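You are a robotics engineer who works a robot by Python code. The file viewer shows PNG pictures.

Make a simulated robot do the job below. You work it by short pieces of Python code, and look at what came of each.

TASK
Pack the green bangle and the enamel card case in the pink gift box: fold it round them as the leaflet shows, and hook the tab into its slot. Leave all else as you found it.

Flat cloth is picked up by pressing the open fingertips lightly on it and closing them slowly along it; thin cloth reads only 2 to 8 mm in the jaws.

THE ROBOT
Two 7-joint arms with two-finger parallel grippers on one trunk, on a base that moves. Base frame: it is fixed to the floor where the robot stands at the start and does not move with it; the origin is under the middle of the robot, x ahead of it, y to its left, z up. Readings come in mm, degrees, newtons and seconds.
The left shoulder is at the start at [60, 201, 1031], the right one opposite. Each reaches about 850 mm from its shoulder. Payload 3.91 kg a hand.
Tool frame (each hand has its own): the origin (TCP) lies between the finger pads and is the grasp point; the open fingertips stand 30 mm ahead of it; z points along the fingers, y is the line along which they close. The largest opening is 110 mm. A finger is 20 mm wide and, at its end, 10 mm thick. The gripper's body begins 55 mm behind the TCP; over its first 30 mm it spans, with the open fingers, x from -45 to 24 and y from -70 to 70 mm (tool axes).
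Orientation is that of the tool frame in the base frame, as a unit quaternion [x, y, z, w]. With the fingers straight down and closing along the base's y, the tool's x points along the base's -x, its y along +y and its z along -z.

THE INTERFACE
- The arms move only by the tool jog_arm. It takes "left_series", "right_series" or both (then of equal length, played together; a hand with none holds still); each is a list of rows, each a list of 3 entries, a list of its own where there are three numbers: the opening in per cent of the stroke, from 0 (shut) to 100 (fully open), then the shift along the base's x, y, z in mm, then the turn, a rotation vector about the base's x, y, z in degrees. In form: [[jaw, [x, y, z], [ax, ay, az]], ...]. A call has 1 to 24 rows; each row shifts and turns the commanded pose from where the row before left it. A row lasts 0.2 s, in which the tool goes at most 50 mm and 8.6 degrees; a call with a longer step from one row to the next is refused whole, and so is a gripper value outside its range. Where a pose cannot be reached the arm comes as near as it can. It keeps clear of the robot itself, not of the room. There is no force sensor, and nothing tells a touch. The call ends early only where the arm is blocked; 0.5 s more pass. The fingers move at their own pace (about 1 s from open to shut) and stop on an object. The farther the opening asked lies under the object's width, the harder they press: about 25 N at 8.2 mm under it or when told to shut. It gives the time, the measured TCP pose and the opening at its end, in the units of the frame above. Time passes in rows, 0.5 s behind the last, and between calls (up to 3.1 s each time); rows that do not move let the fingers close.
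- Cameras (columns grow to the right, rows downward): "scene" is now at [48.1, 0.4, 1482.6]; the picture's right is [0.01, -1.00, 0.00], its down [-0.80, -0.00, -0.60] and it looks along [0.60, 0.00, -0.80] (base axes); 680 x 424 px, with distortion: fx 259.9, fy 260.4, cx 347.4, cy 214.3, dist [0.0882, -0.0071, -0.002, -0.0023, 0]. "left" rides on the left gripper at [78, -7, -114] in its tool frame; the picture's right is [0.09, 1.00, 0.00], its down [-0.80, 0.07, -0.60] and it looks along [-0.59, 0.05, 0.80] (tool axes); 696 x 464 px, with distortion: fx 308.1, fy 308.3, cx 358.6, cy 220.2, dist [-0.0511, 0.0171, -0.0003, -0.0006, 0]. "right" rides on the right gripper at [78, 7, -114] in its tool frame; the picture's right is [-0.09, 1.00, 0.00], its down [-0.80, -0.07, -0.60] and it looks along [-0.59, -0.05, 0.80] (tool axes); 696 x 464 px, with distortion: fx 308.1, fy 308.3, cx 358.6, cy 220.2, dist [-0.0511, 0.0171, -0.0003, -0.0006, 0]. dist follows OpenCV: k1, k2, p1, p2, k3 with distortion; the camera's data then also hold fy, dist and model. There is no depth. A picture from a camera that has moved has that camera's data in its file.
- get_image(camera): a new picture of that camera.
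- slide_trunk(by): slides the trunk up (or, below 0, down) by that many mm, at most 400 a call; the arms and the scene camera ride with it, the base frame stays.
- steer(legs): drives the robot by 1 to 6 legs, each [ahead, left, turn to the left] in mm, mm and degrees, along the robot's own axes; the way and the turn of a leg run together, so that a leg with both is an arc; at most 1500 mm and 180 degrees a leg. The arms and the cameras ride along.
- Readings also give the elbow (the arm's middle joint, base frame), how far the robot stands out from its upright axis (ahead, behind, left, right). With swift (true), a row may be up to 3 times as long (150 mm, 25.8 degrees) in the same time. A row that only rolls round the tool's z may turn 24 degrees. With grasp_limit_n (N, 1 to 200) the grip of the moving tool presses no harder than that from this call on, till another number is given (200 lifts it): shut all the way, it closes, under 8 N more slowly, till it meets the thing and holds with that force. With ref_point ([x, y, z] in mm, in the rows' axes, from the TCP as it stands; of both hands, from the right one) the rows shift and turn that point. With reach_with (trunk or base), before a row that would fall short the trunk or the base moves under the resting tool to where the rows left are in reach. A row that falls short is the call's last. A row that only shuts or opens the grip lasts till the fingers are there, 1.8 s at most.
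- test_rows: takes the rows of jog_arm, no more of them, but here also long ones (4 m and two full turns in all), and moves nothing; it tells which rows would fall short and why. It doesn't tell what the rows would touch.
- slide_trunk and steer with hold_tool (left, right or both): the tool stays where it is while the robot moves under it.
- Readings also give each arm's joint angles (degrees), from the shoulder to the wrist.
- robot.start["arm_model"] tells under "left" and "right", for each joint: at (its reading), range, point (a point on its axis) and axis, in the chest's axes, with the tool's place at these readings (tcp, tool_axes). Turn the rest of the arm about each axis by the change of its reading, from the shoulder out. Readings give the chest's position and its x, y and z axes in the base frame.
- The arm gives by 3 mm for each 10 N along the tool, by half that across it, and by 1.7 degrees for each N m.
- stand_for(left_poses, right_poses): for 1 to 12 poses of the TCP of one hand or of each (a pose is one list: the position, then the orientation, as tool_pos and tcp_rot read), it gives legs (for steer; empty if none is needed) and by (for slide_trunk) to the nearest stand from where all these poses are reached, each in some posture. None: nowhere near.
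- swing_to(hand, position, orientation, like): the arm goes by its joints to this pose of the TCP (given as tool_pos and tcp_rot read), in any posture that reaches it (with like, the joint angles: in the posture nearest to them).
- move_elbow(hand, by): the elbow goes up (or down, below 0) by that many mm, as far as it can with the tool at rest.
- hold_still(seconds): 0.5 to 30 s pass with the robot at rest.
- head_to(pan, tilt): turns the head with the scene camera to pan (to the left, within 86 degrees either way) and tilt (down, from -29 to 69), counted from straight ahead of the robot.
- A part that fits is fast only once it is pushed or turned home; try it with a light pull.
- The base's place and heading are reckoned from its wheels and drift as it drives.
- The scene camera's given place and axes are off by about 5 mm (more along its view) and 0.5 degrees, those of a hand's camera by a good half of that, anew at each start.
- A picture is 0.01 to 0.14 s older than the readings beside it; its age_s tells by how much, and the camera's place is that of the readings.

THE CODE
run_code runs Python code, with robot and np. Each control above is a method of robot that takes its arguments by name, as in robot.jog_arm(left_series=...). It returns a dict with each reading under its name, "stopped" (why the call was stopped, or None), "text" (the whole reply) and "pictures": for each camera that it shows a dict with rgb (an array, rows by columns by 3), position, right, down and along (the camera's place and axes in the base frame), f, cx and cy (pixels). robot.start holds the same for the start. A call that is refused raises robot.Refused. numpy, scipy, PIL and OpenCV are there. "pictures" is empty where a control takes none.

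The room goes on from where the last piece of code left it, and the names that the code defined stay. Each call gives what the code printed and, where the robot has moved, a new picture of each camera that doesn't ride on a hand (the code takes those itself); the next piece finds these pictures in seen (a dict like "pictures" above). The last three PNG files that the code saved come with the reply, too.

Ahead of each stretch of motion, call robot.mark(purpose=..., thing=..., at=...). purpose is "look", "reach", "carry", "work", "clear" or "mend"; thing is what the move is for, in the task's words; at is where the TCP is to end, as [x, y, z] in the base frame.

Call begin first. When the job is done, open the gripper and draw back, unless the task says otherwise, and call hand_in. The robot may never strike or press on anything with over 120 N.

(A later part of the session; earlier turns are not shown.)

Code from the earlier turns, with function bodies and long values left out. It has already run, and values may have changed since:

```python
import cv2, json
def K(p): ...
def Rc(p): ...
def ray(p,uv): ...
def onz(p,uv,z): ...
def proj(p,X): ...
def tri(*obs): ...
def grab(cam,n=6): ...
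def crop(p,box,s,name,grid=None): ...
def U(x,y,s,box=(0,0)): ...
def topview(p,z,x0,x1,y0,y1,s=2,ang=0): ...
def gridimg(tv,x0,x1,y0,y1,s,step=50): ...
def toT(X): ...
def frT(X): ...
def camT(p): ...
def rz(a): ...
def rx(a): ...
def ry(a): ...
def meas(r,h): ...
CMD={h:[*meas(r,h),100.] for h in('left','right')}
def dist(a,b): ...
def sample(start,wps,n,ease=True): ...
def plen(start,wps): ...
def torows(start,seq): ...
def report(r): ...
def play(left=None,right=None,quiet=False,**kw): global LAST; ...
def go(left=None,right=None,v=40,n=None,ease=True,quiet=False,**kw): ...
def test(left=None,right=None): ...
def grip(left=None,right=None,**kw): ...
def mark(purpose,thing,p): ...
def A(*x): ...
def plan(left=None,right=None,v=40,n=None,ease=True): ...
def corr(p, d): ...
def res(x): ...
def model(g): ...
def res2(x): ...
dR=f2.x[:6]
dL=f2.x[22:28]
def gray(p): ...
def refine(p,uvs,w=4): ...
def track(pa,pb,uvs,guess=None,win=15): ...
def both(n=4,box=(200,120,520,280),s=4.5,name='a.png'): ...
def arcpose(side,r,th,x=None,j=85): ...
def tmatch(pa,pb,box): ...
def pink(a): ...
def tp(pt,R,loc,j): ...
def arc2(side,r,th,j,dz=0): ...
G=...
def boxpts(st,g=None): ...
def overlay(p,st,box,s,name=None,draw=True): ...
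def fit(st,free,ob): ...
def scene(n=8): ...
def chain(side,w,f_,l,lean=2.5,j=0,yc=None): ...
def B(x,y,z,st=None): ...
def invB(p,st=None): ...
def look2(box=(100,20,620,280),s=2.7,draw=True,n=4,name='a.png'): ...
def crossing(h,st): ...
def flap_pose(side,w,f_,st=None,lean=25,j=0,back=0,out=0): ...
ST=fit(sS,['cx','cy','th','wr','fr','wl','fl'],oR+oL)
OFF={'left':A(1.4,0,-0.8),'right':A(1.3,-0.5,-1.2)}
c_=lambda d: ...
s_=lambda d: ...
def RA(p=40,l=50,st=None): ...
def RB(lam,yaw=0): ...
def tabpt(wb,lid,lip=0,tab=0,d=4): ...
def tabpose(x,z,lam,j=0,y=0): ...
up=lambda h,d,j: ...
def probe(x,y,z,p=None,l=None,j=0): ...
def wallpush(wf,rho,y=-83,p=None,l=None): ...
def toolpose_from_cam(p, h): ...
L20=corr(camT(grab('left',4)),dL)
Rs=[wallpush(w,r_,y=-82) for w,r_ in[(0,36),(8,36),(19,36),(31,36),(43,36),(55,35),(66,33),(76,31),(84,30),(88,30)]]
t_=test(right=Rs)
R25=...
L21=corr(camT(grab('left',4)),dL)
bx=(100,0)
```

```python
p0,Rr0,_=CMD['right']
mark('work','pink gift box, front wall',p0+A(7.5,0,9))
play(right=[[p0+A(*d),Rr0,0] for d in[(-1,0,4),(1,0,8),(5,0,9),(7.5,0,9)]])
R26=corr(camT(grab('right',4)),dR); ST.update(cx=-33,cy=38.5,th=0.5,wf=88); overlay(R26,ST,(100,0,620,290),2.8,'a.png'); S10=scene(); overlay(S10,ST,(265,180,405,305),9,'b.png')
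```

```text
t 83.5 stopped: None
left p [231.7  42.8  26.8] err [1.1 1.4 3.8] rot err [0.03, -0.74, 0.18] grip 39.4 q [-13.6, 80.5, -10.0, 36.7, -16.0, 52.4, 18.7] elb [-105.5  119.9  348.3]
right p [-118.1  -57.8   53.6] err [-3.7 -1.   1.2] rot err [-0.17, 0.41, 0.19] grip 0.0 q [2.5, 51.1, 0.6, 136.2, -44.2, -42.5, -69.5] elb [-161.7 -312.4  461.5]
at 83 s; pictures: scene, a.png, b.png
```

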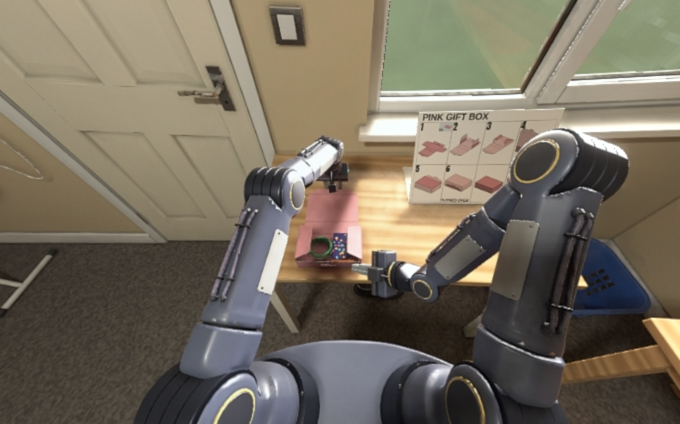

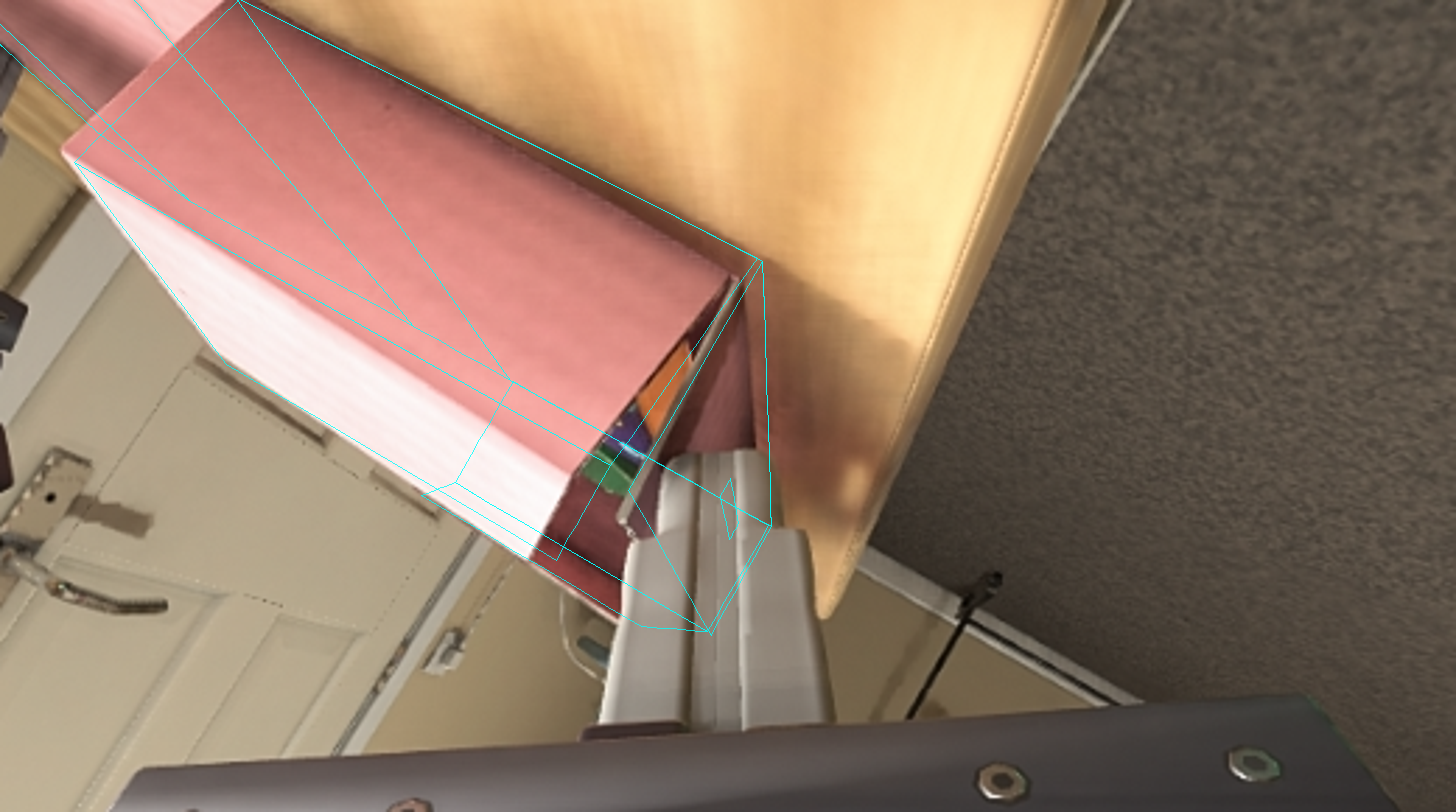

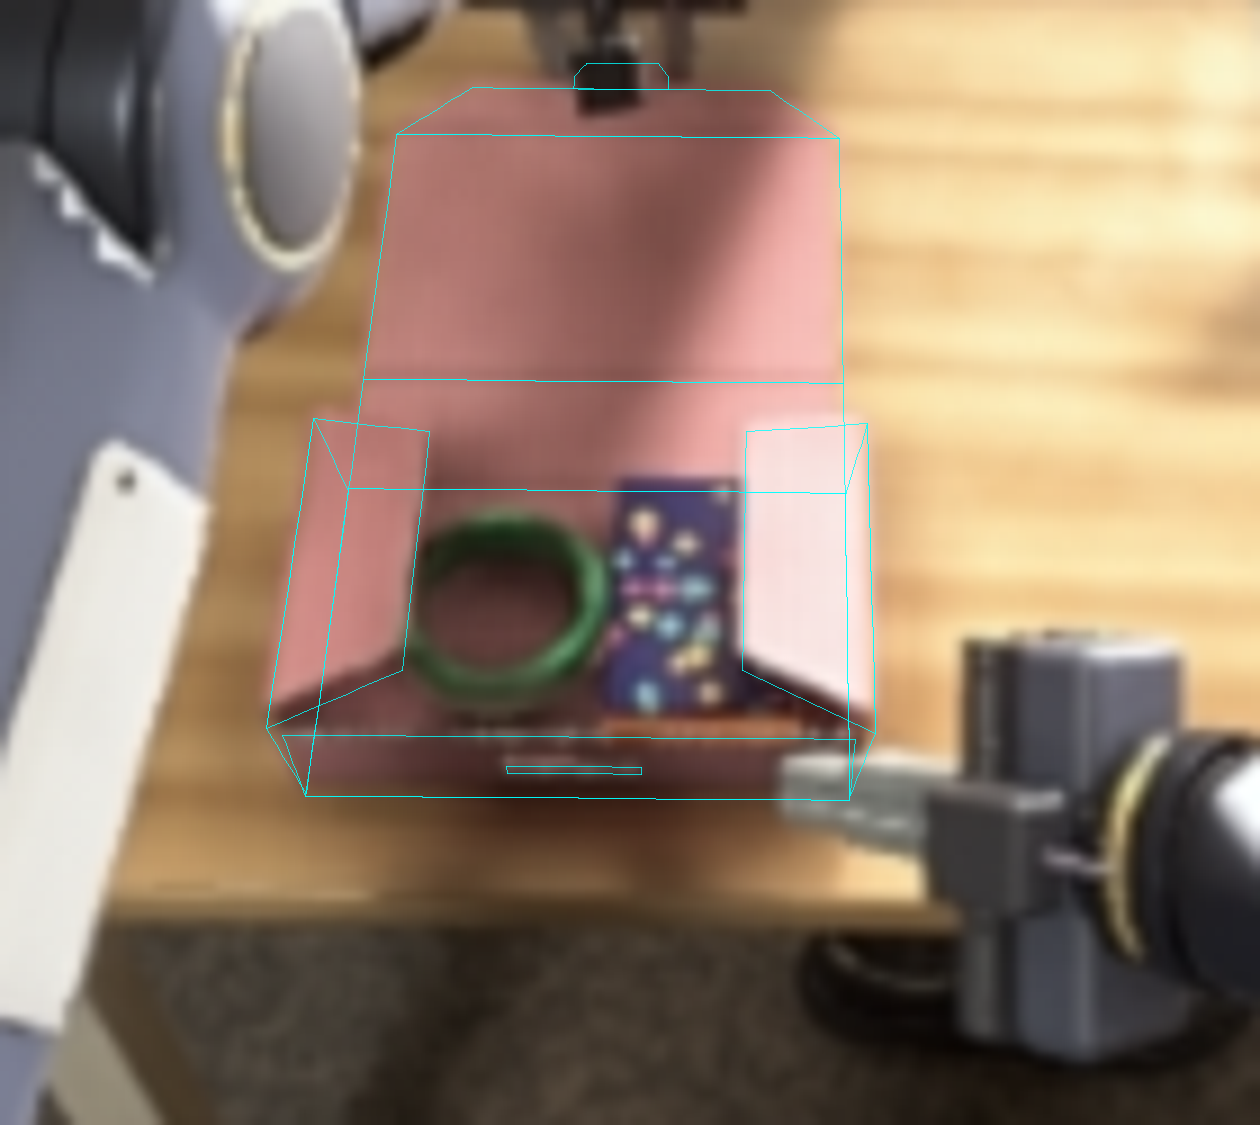

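```python
_bp=boxpts
def boxpts(st,g=None):
    P=_bp(st,g); pit=st.get('pit',0); rol=st.get('rol',0)
    if pit or rol:
        o=B(G['a'],0,0,st); Rr=rz(st['th'])*ry(pit)*rx(rol)*rz(-st['th'])
        P={k:(Rr.apply(v-o)+o if not(st['wb']==0 and k[:2] in('bw','li','tb','ts','tt')) else v) for k,v in P.items()}
    return P
a_=fit(dict(ST,wf=80,pit=3),['cx','cy','th','wf','wr','pit'],[(R26,k,U(*uv,2.8,bx)) for k,uv in dict(rwF=(61,151),rwN=(573,474),bNR=(737,277),fwR=(619,520),rfN=(527,555),rfF=(217,352)).items()])
b_=fit(dict(a_),['cx','cy','th','pit'],[(S10,k,U(*uv,9,(265,180))) for k,uv in dict(lwN=(265,706),rwN=(874,718),rwF=(866,416),lidL=(397,126),lidR=(838,132),rfN=(741,655)).items()])
overlay(R26,a_,(100,0,620,290),2.8,'a.png')
```

```text
{'cx': -29.1, 'cy': 38.1, 'th': -0.0, 'wf': 80.7, 'wr': 84.0, 'pit': 2.2} res [-1.2, 1.7, -0.2, 1.9, -1.0, -0.7, 0.7, -1.6, 1.0, 1.7, -1.2, 0.3]
{'cx': -30.0, 'cy': 38.0, 'th': 0.5, 'pit': 1.7} res [0.3, 0.5, -0.2, -0.3, -0.2, -0.3, 0.2, 0.3, 0.3, 0.1, -0.4, -0.1]
at 83 s; pictures: a.png
```

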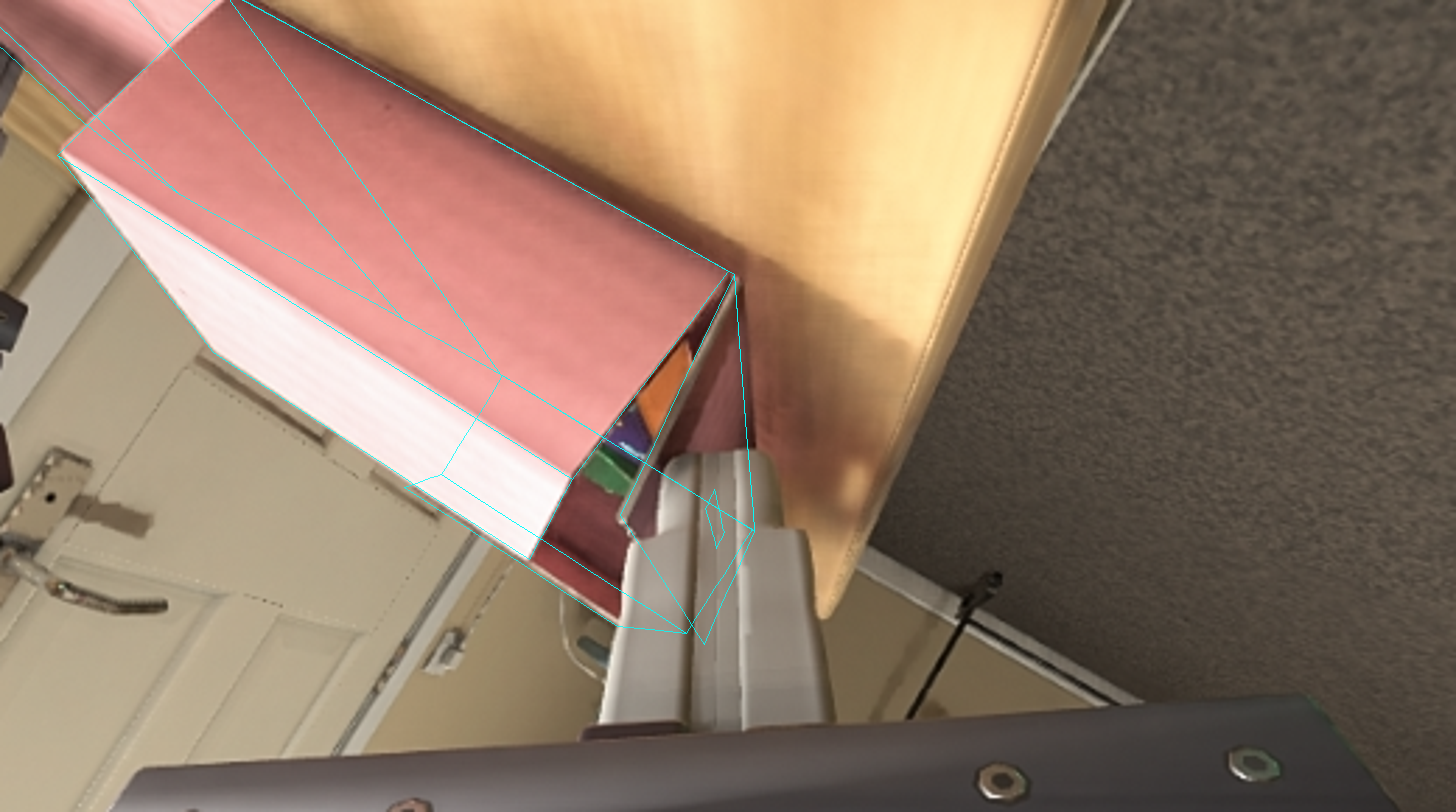

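```python
ST.update(cx=-29.8,cy=38.2,th=0.3,wf=88,wr=83,pit=0)
p0,Rr0,_=CMD['right']
play(right=[[p0+A(*d),Rr0,0] for d in[(1.5,0,-2.5),(4,0,-4.5)]],quiet=True)
def lidpose(wb,lid,lip=None,lam=15,j=0,d=1.0):
    lip=min(lid,30)*0.17 if lip is None else lip
    x,z=tabpt(wb,lid,lip,0,d); return tabpose(x,z-0.7,lam,j)
off0=CMD['left'][0]+A(0,0,2.0)-lidpose(0,0)[0]; print(off0)
def lp(wb,lid,k,**kw):
    q=lidpose(wb,lid,**kw); q[0]=q[0]+off0*k+A(2.0,1.5,0)*min(k,1)*(k>0); return q
Ls=[lp(1,1,1),lp(5,5,1),lp(11,11,.95),lp(18,17,.9),lp(25,22,.8),lp(30,25,.75),lp(32,26,.7)]
print(np.array([x[0] for x in Ls]),CMD['left'][0])
t_=test(left=Ls)
```

```text
[-2.5  1.9 -1.8]
[[232.5  42.9  31.2]
 [230.1  42.9  55.7]
 [220.5  42.7  91.5]
 [202.3  42.4 127.5]
 [179.1  42.  156.9]
 [160.5  41.7 173.9]
 [153.   41.5 179.7]] [230.6  41.4  23. ]
every row is in reach
at 84 s; pictures: scene
```

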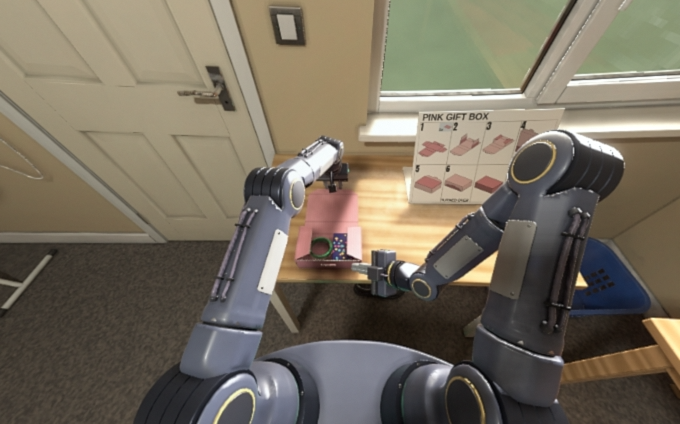

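```python
def lp(wb,lid,k,**kw):
    q=lidpose(wb,lid,**kw); q[0]=q[0]+off0*k; return q
Ls=[lp(1,1,1),lp(5,5,1),lp(11,11,.95),lp(18,17,.9),lp(25,22,.8),lp(30,25,.75),lp(32,26,.7)]
mark('work','pink gift box, back wall and lid',Ls[-1][0])
play(left=Ls); ST.update(wb=32,lid=26,lip=4)
L22=corr(camT(grab('left',4)),dL); overlay(L22,ST,(150,0,570,260),3.4,'a.png')
R27=corr(camT(grab('right',4)),dR); overlay(R27,ST,(0,0,560,320),2.6,'b.png'); S11=scene(); overlay(S11,ST,(265,150,405,290),8,'c.png')
```

```text
t 86.1 stopped: None
left p [148.2  40.4 182.3] err [-3.4 -0.   2.6] rot err [0.03, -0.14, -0.06] grip 24.0 q [-22.9, 53.0, -10.0, 64.6, -18.6, 54.9, 24.2] elb [-178.3  145.7  494.2]
right p [-111.2  -57.2   47.6] err [-0.8 -0.4 -0.3] rot err [-0.04, 0.04, 0.22] grip 0.0 q [2.8, 52.1, 0.6, 134.9, -44.6, -42.5, -69.3] elb [-156.2 -312.4  454.3]
at 87 s; pictures: scene, a.png, b.png, c.png
```

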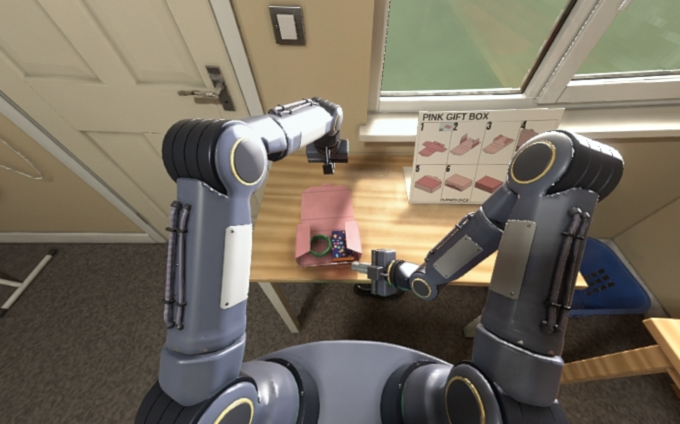

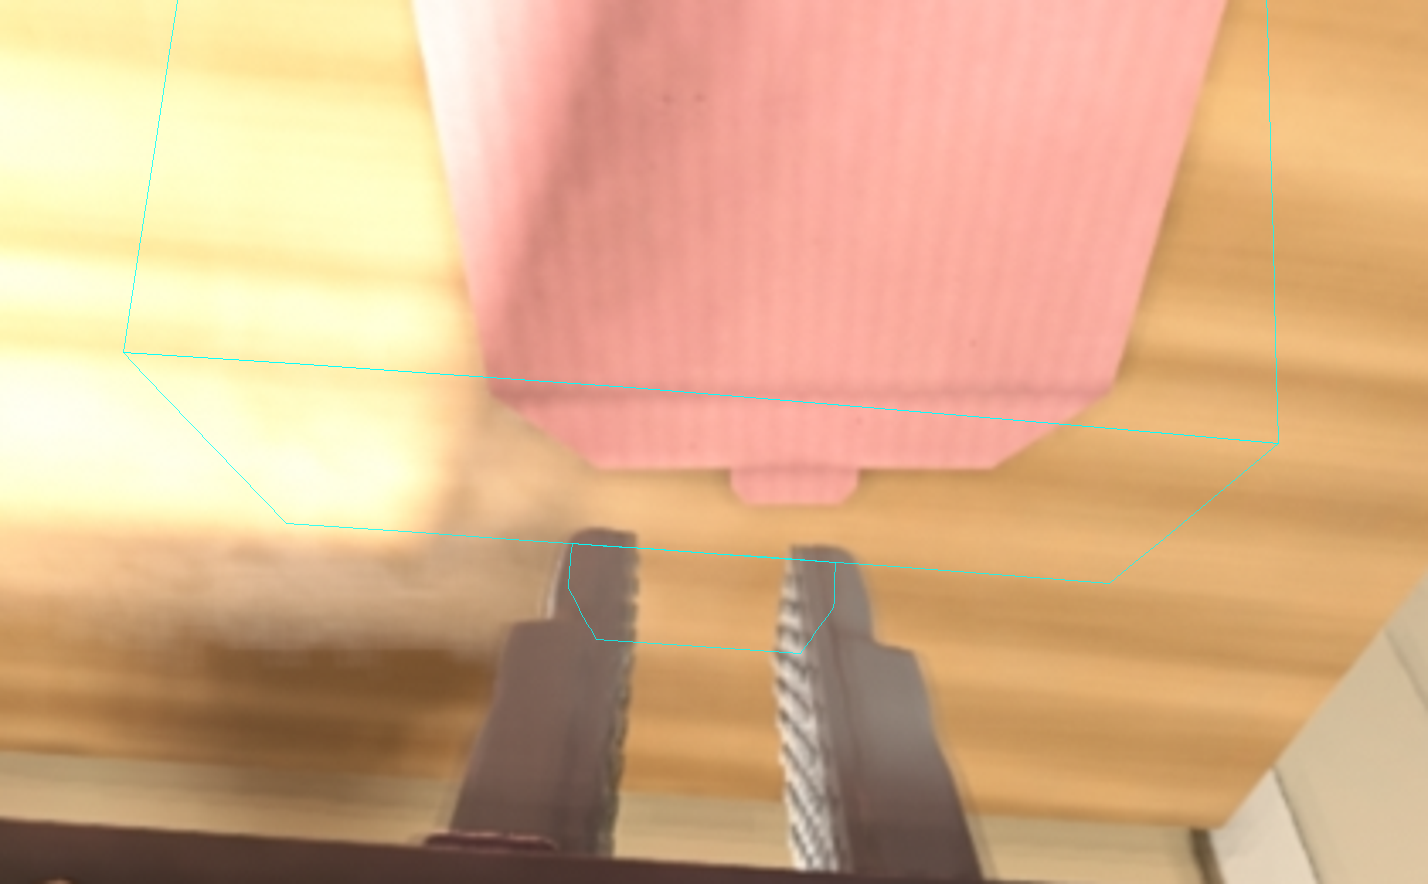

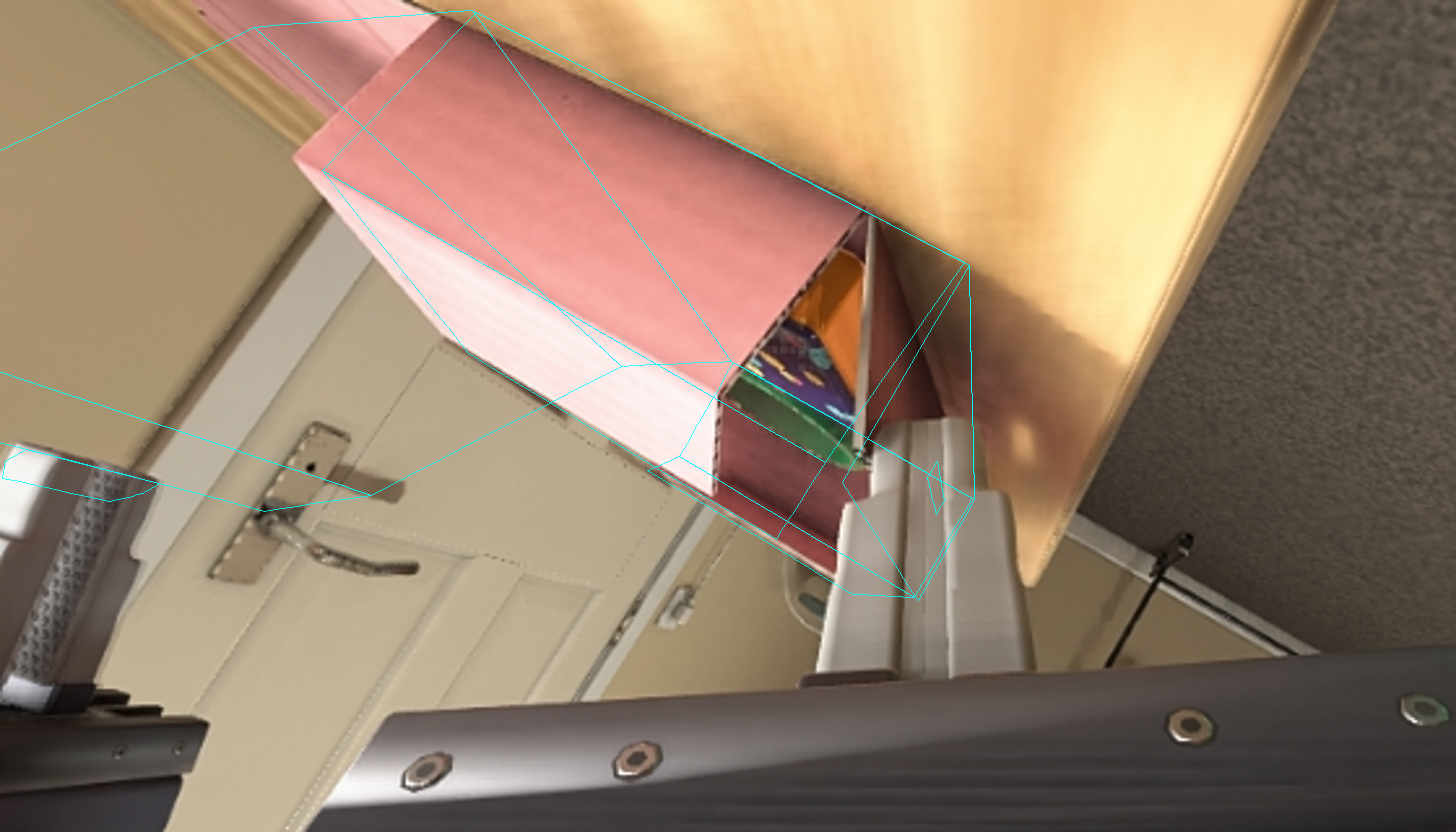

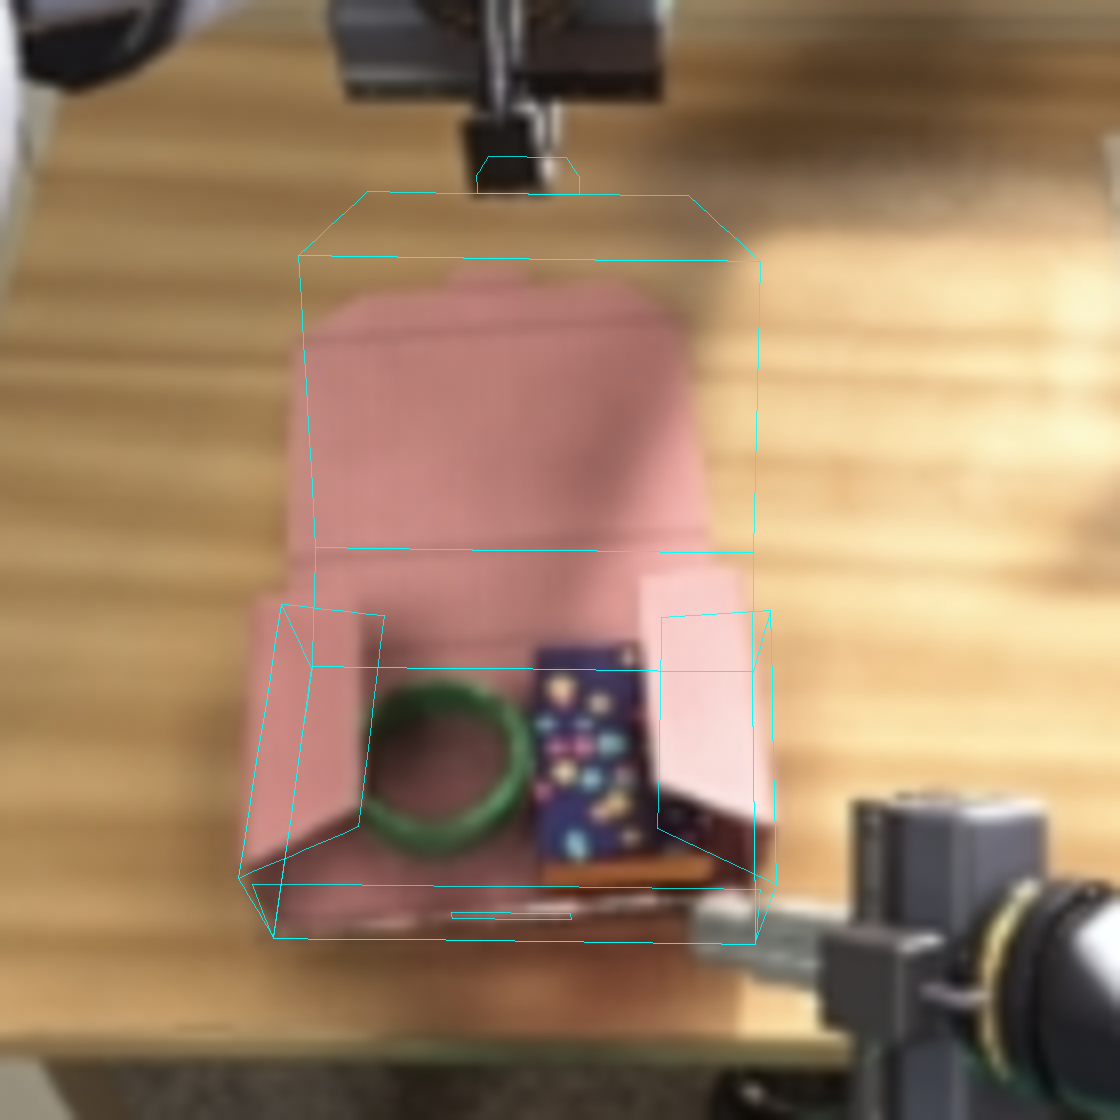

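```python
L22=corr(camT(grab('left',4)),dL); R27=corr(camT(grab('right',4)),dR); S11=scene()
ST.update(wb=0,lid=0,lip=0,wf=62,cx=-18,cy=42,th=5)
oR=[(R27,k,U(*uv,2.6)) for k,uv in dict(rbF=(443,18),rwF=(292,158),rwN=(720,398),bNR=(868,209),fwR=(857,452),rfN=(715,494),rfF=(441,336)).items()]
a_=fit(ST,['cx','cy','th','wf','wr','fr'],oR)
oL=[(L22,k,U(*uv,3.4,(150,0))) for k,uv in dict(lidR=(490,395),lidL=(1113,389),lipR=(597,468),lipL=(994,468),tbR=(731,468),tbL=(859,468)).items()]
b_=fit(a_,['cx','cy','th'],oL)
oS=[(S11,k,U(*uv,8,(265,150))) for k,uv in dict(lidL=(297,343),lidR=(688,318),rwN=(773,828),rfN=(655,790),lwN=(240,868),rfF=(640,580)).items()]
c3=fit(a_,['cx','cy','th'],oS)
ST=fit(a_,['cx','cy','th','wf'],oR+oL+oS)
overlay(L22,ST,(150,0,570,260),3.4,'a.png'); overlay(S11,ST,(265,150,405,290),8,'b.png')
```

```text
{'cx': -18.2, 'cy': 43.5, 'th': 6.3, 'wf': 60.7, 'wr': 81.5, 'fr': 81.1} res [-1.5, 0.7, -0.8, 0.7, -0.6, -0.5, 1.4, 1.3, -0.0, -1.4, 0.0, 1.2, 0.8, -0.5]
{'cx': -11.8, 'cy': 41.1, 'th': 6.2} res [1.3, 0.3, -1.9, 0.7, 0.6, -0.2, -0.1, -0.8, 0.5, -0.5, -0.2, -0.7]
{'cx': -16.7, 'cy': 44.5, 'th': 5.6} res [0.1, 0.3, 0.0, 0.7, 0.3, 0.1, -0.0, -0.7, -0.1, -0.2, -0.3, 0.0]
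{'cx': -14.3, 'cy': 46.2, 'th': 5.1, 'wf': 59.6} res [-2.8, 1.0, -1.5, 0.7, -1.0, 0.7, -0.8, 4.1, -0.0, -0.5, -1.7, 0.4, -0.7, -1.3, 1.3, -2.9, -1.2, 0.6, 0.5, -2.6, 0.2, -1.4, 0.7, -2.3, 0.1, -1.9, 0.2, -0.3, 0.1, 0.4, -0.5, -0.4, -0.7, -1.2, -0.7, -1.2, -0.7, -0.5]
at 87 s; pictures: a.png, b.png
```

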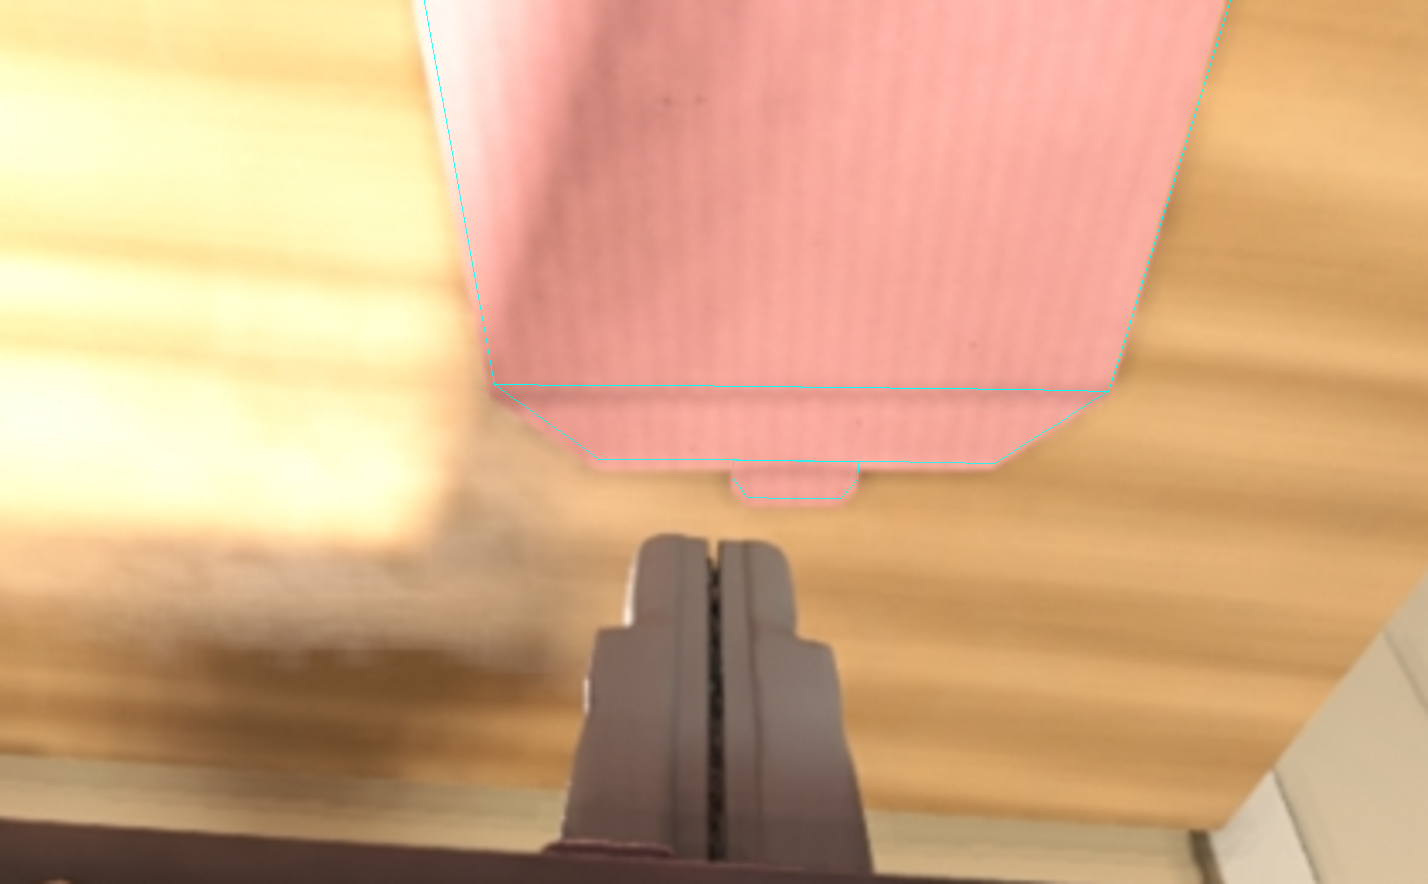

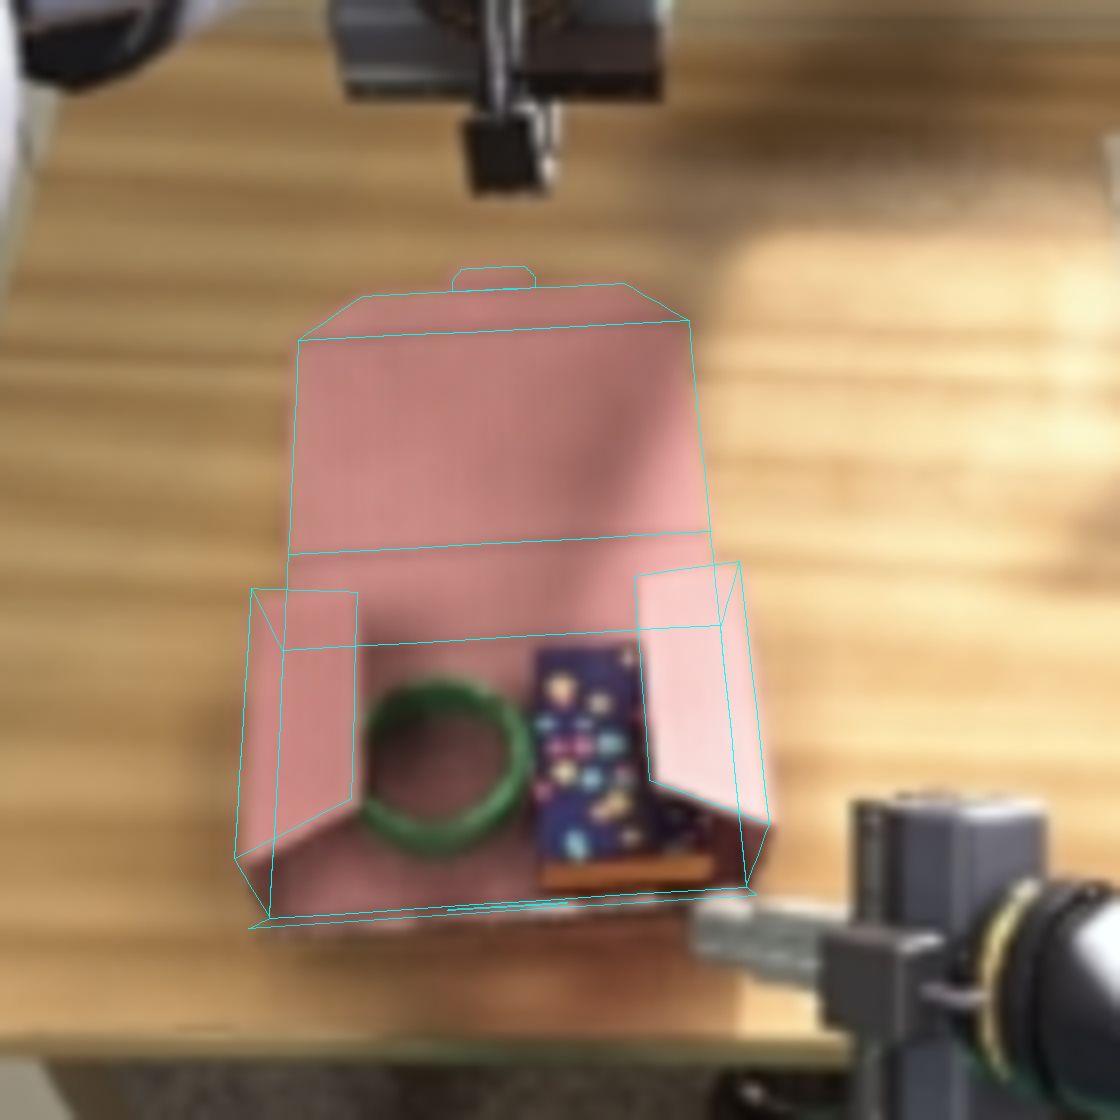

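```python
ST=dict(a_,cx=-17.5,cy=44.0,th=5.9); LAM=20
def hold_pose(w,near,p=30,l=45,j=None):
    # near: box-frame place of the lower finger's leading pad corner
    return tp(B(*near)+OFF['right'],RA(p,l),(10,w/2,30),w/1.1 if j is None else j)
x4=tabpt(0,0,d=4)[0]
def tabpose2(x,z,j): 
    q=tabpose(x,z,LAM,j); q[0]=q[0]+A(1.6,0.7,-1.1); return q
lw=[tabpose2(x4-12,60,48),tabpose2(x4,9,48)]
pr0=CMD['right']
rw=[[pr0[0]+A(-10,-8,-3),pr0[1],0],[pr0[0]+A(-10,-42,4),pr0[1],0],hold_pose(72,(-92,-128,22),j=65)]
pl_=plan(left=lw,right=rw,v=32)
for x in pl_['left']: x[2]=48
for i,x in enumerate(pl_['right']): x[2]=0 if invB(x[0])[1]>-135 else 65
print([x[2] for x in pl_['right']])
t_=test(**pl_)
if 'every row' in t_['text']:
    mark('mend','pink gift box, tab',lw[-1][0])
    play(**pl_,grasp_limit_n=200)
    R28,L23=look2(box=(100,0,620,290),s=2.5); crop(L23,(270,120,450,215),8,'b.png')
```

```text
[0, 0, 0, 0, 65, 65, 65, 65]
every row is in reach
t 89.8 stopped: None
left p [244.8  70.4  36.4] err [-1.1 -1.2  1. ] rot err [-0.05, 0.03, -0.16] grip 52.6 q [-12.7, 78.1, -11.6, 40.2, -18.0, 47.0, 24.2] elb [-103.6  130.7  357.8]
right p [ -76.1 -104.7   59.3] err [ 0.1  0.9 -0.7] rot err [0.03, -0.07, 0.09] grip 71.7 q [13.0, 44.6, 2.6, 125.2, -86.0, -30.3, -34.3] elb [-192.  -362.3  477.3]
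at 90 s; pictures: scene, a.png, b.png
```

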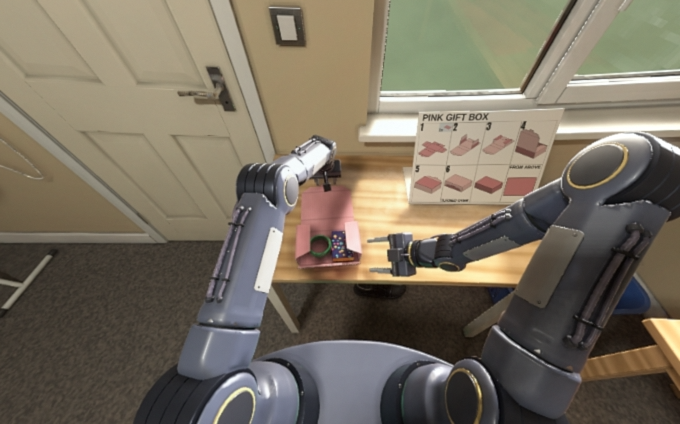

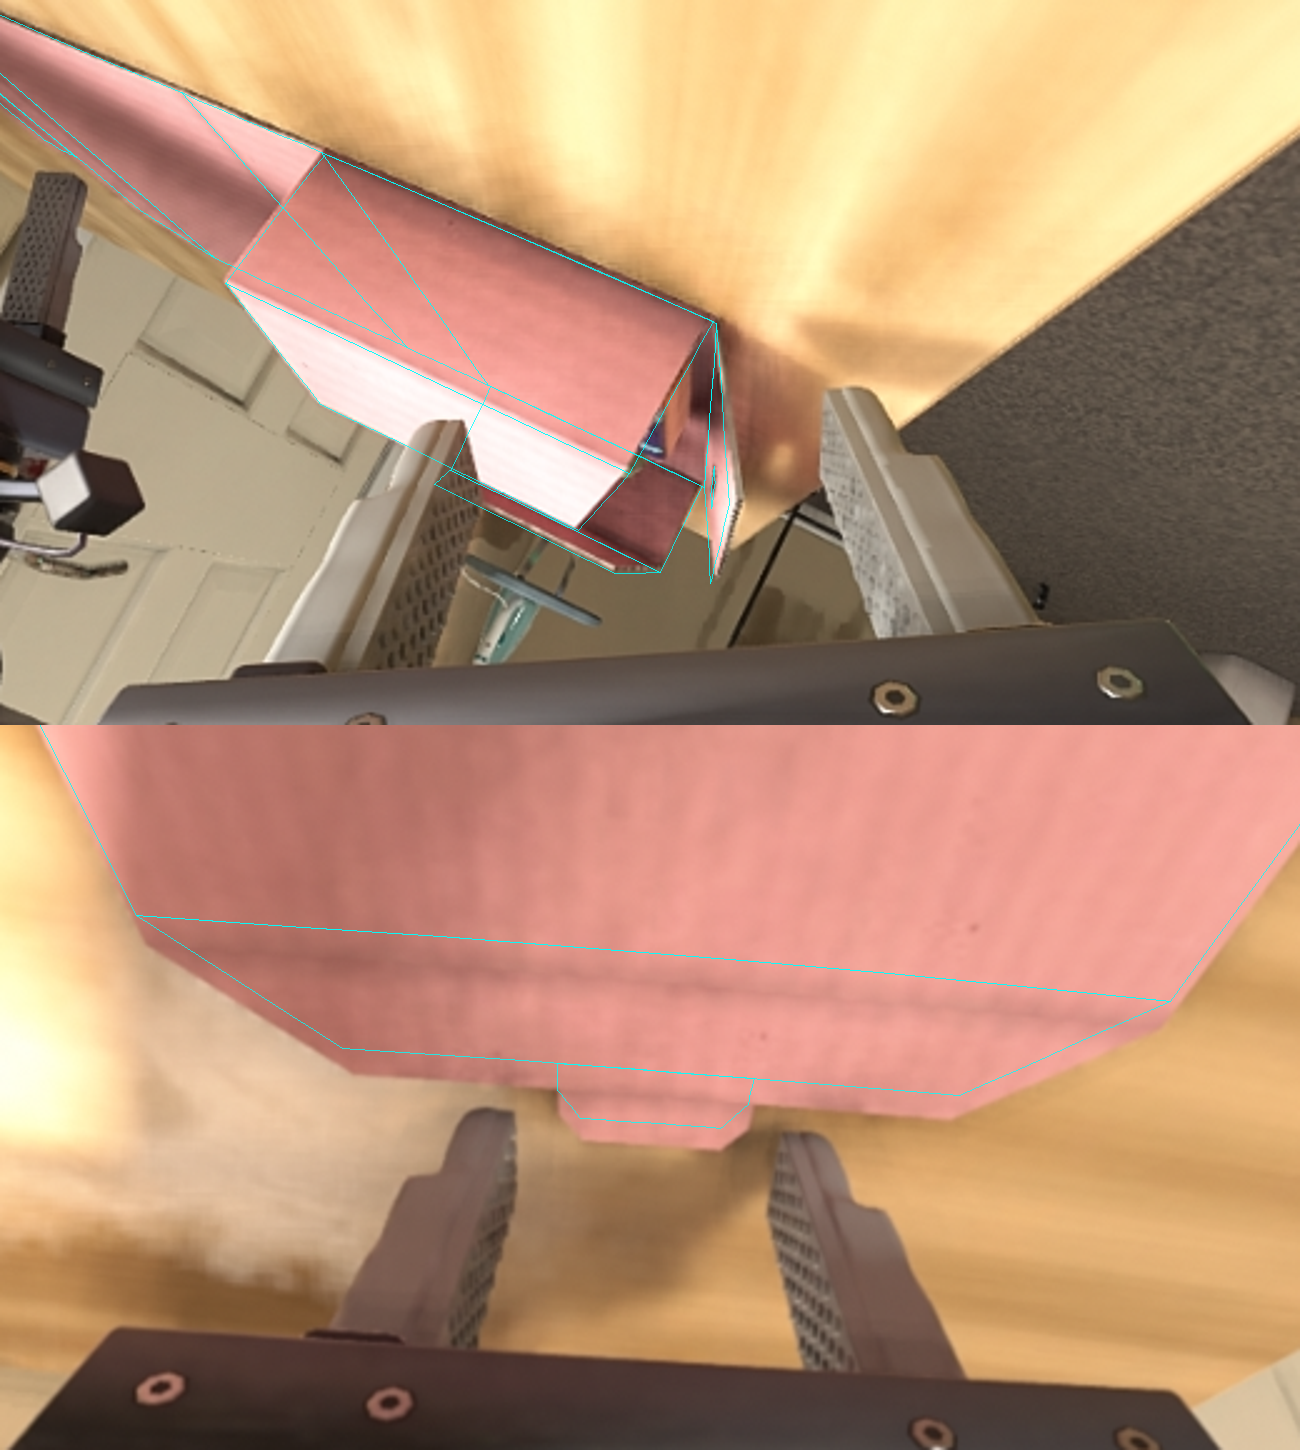

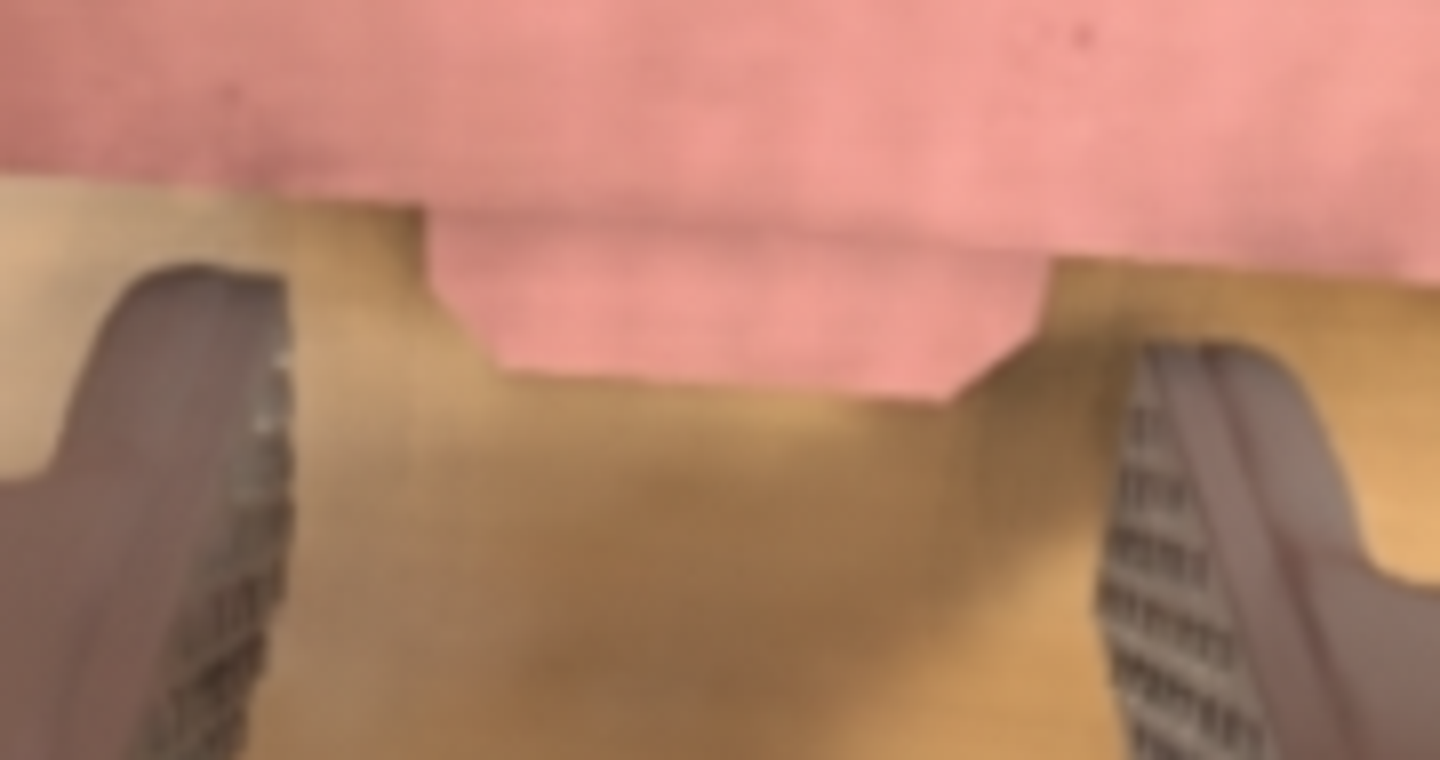

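```python
def tab_rel(p,roots,corners,w):
    # finger corners (known gap w) give the depth; the tab root's width (39.6) gives the card's plane
    rs=[ray(p,u) for u in corners]; o=rs[0][0]; pt,Rt=toolpose_from_cam(p,'left')
    zt_=Rt.apply([0,0,1]); cs=[o+d*((pt+30*zt_-o)@zt_)/(d@zt_) for _,d in rs]; c=np.mean(cs,0)
    print('gap',np.linalg.norm(cs[0]-cs[1]),w,'corner',invB(c),invB(pt+Rt.apply([10,0,30])))
    for h in(-1.4,7,8.7,10):
        r_=[onz(p,u,c[2]-h) for u in roots]; print(h,'width',round(float(np.linalg.norm(r_[0]-r_[1])),2),'corner-root',invB(c)-invB(np.mean(r_,0)))
b8=(270,120)
tab_rel(L23,[U(425,207,8,b8),U(1052,258,8,b8)],[U(285,280,8,b8),U(1143,346,8,b8)],52.6)
tab_rel(L20,[U(397,247,8,b8),U(1046,297,8,b8)],[U(392,288,8,b8),U(1047,338,8,b8)],39.4)
```

```text
gap 53.44252243579954 52.6 corner [264.3  -0.8   8.6] [263.9  -0.7   8.5]
-1.4 width 37.18 corner-root [ 8.1 -0.8 -1.4]
7 width 40.04 corner-root [ 0.3 -1.2  7. ]
8.7 width 40.62 corner-root [-1.3 -1.3  8.7]
10 width 41.07 corner-root [-2.5 -1.4 10. ]
gap 40.7745767153952 39.4 corner [244.4 -27.6   1.1] [244.1 -27.7   1. ]
-1.4 width 39.28 corner-root [ 4.4 -0.3 -1.4]
7 width 42.09 corner-root [-2.5  0.1  7. ]
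8.7 width 42.66 corner-root [-3.9  0.1  8.7]
10 width 43.09 corner-root [-4.9  0.2 10. ]
at 90 s; pictures: none, as the robot has not moved
```

```python
def pinkmask(p):
    a=p['rgb'].astype(np.float32); return (a[...,2]-0.75*a[...,1])
def edge_pts(p,u0,u1,n=25,hw=5):
    m=cv2.GaussianBlur(pinkmask(p),(0,0),0.6); u0=np.array(u0,float);u1=np.array(u1,float); d=(u1-u0)/np.linalg.norm(u1-u0); nn=np.array([-d[1],d[0]]); out=[]
    from scipy.ndimage import map_coordinates
    for t in np.linspace(.15,.85,n):
        c=u0+t*(u1-u0); s=np.arange(-hw,hw+.01,.1); v=map_coordinates(m,[c[1]+s*nn[1],c[0]+s*nn[0]],order=3); g=np.abs(np.gradient(v))**3; out.append(c+nn*(g@s)/g.sum())
    return np.array(out)
def lipfit(p,st,z0):
    P=boxpts(st); res_={}
    E={k:edge_pts(p,*uv) for k,uv in st['_e'].items()}
    pt,Rt=toolpose_from_cam(p,'left'); c=pt+Rt.apply([10,0,30])
    for h in z0:
        W_={k:np.array([onz(p,u,c[2]-h) for u in v]) for k,v in E.items()}
        u=np.array([Rt.apply([0,1,0])[0],Rt.apply([0,1,0])[1],0]); v=np.array([u[1],-u[0],0])
        print(h,'lid width',round(float((W_['L'].mean(0)-W_['R'].mean(0))@u),2),'corner-root',round(float((c-(W_['eL'].mean(0)+W_['eR'].mean(0))/2)@v),2),'lat',round(float((c-(W_['L'].mean(0)+W_['R'].mean(0))/2)@u),2))
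crop(L20,(100,0,660,220),2.5,'a.png')
bx=(100,0); e=lambda *q:[U(u,v-725,2.5,bx) for u,v in q]
lipfit(L23,dict(ST,_e=dict(R=e((80,810),(147,943)),L=e((1270,870),(1162,1026)),eR=e((350,1072),(555,1087)),eL=e((755,1104),(953,1118)))),(3,5,7,9))
```

```text
3 lid width 175.43 corner-root 3.85 lat -0.73
5 lid width 178.52 corner-root 1.99 lat -0.83
7 lid width 181.61 corner-root 0.14 lat -0.93
9 lid width 184.7 corner-root -1.72 lat -1.03
at 90 s; pictures: a.png
```

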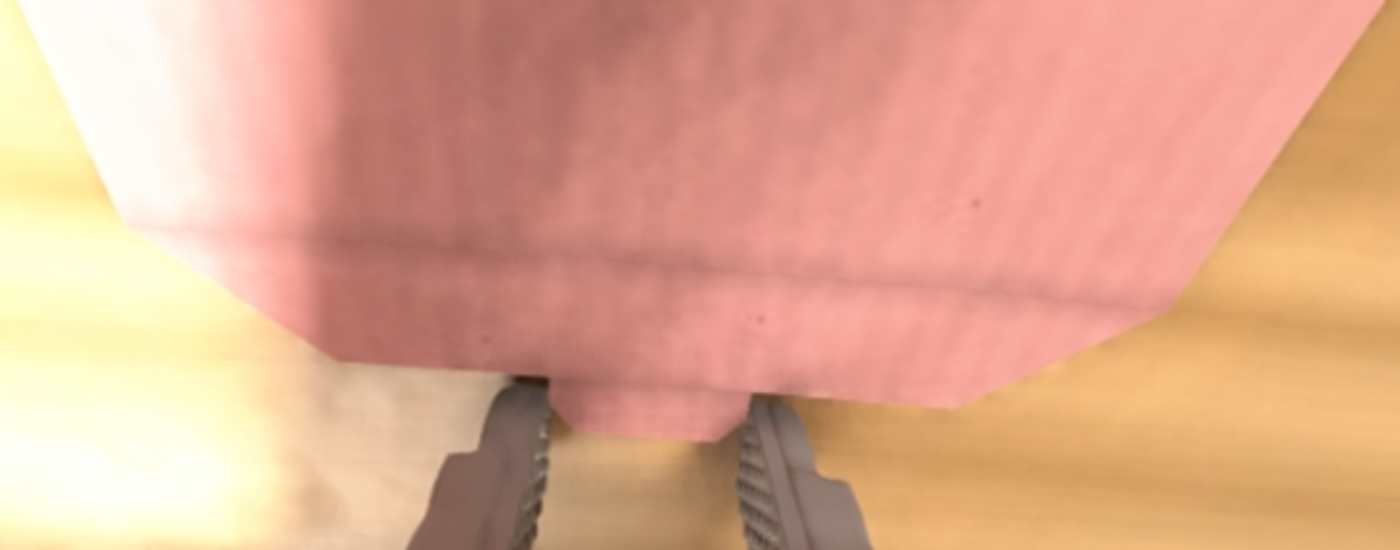

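```python
e2=lambda *q:[U(u,v,2.5,bx) for u,v in q]
lipfit(L20,dict(ST,_e=dict(R=e2((55,80),(123,220)),L=e2((1280,150),(1168,312)),eR=e2((337,360),(500,374)),eL=e2((800,397),(953,408)))),(-1.4,0,1))
```

```text
-1.4 lid width 179.27 corner-root 4.36 lat 0.23
0 lid width 181.4 corner-root 3.23 lat 0.17
1 lid width 182.92 corner-root 2.42 lat 0.13
at 90 s; pictures: none, as the robot has not moved
```

```python
tgt=CMD['left'][0]+rz(ST['th']).apply([2.6,1.0,-9.3])
go(left=[[tgt,CMD['left'][1],48]],n=3,grasp_limit_n=10)
L24=corr(camT(grab('left',6)),dL); crop(L24,(100,0,660,220),2.5,'a.png')
lipfit(L24,dict(ST,_e=dict(R=e2((50,80),(123,222)),L=e2((1290,150),(1172,312)),eR=e2((337,360),(480,373)),eL=e2((830,399),(953,408)))),(-1.4,0,1))
```

```text
t 90.7 stopped: None
left p [247.6  72.1  27.5] err [-0.7 -0.8  1.4] rot err [-0.05, 0.03, -0.16] grip 52.6 q [-12.0, 79.5, -11.5, 38.6, -18.0, 47.1, 23.8] elb [-106.   129.2  348.5]
right p [ -76.2 -104.7   59.4] err [-0.   0.9 -0.6] rot err [0.03, -0.07, 0.09] grip 71.7 q [13.0, 44.6, 2.6, 125.2, -86.0, -30.3, -34.3] elb [-192.  -362.3  477.3]
-1.4 lid width 178.15 corner-root 2.97 lat -0.52
0 lid width 180.43 corner-root 1.61 lat -0.59
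1 lid width 182.06 corner-root 0.65 lat -0.64
at 91 s; pictures: scene, a.png
```

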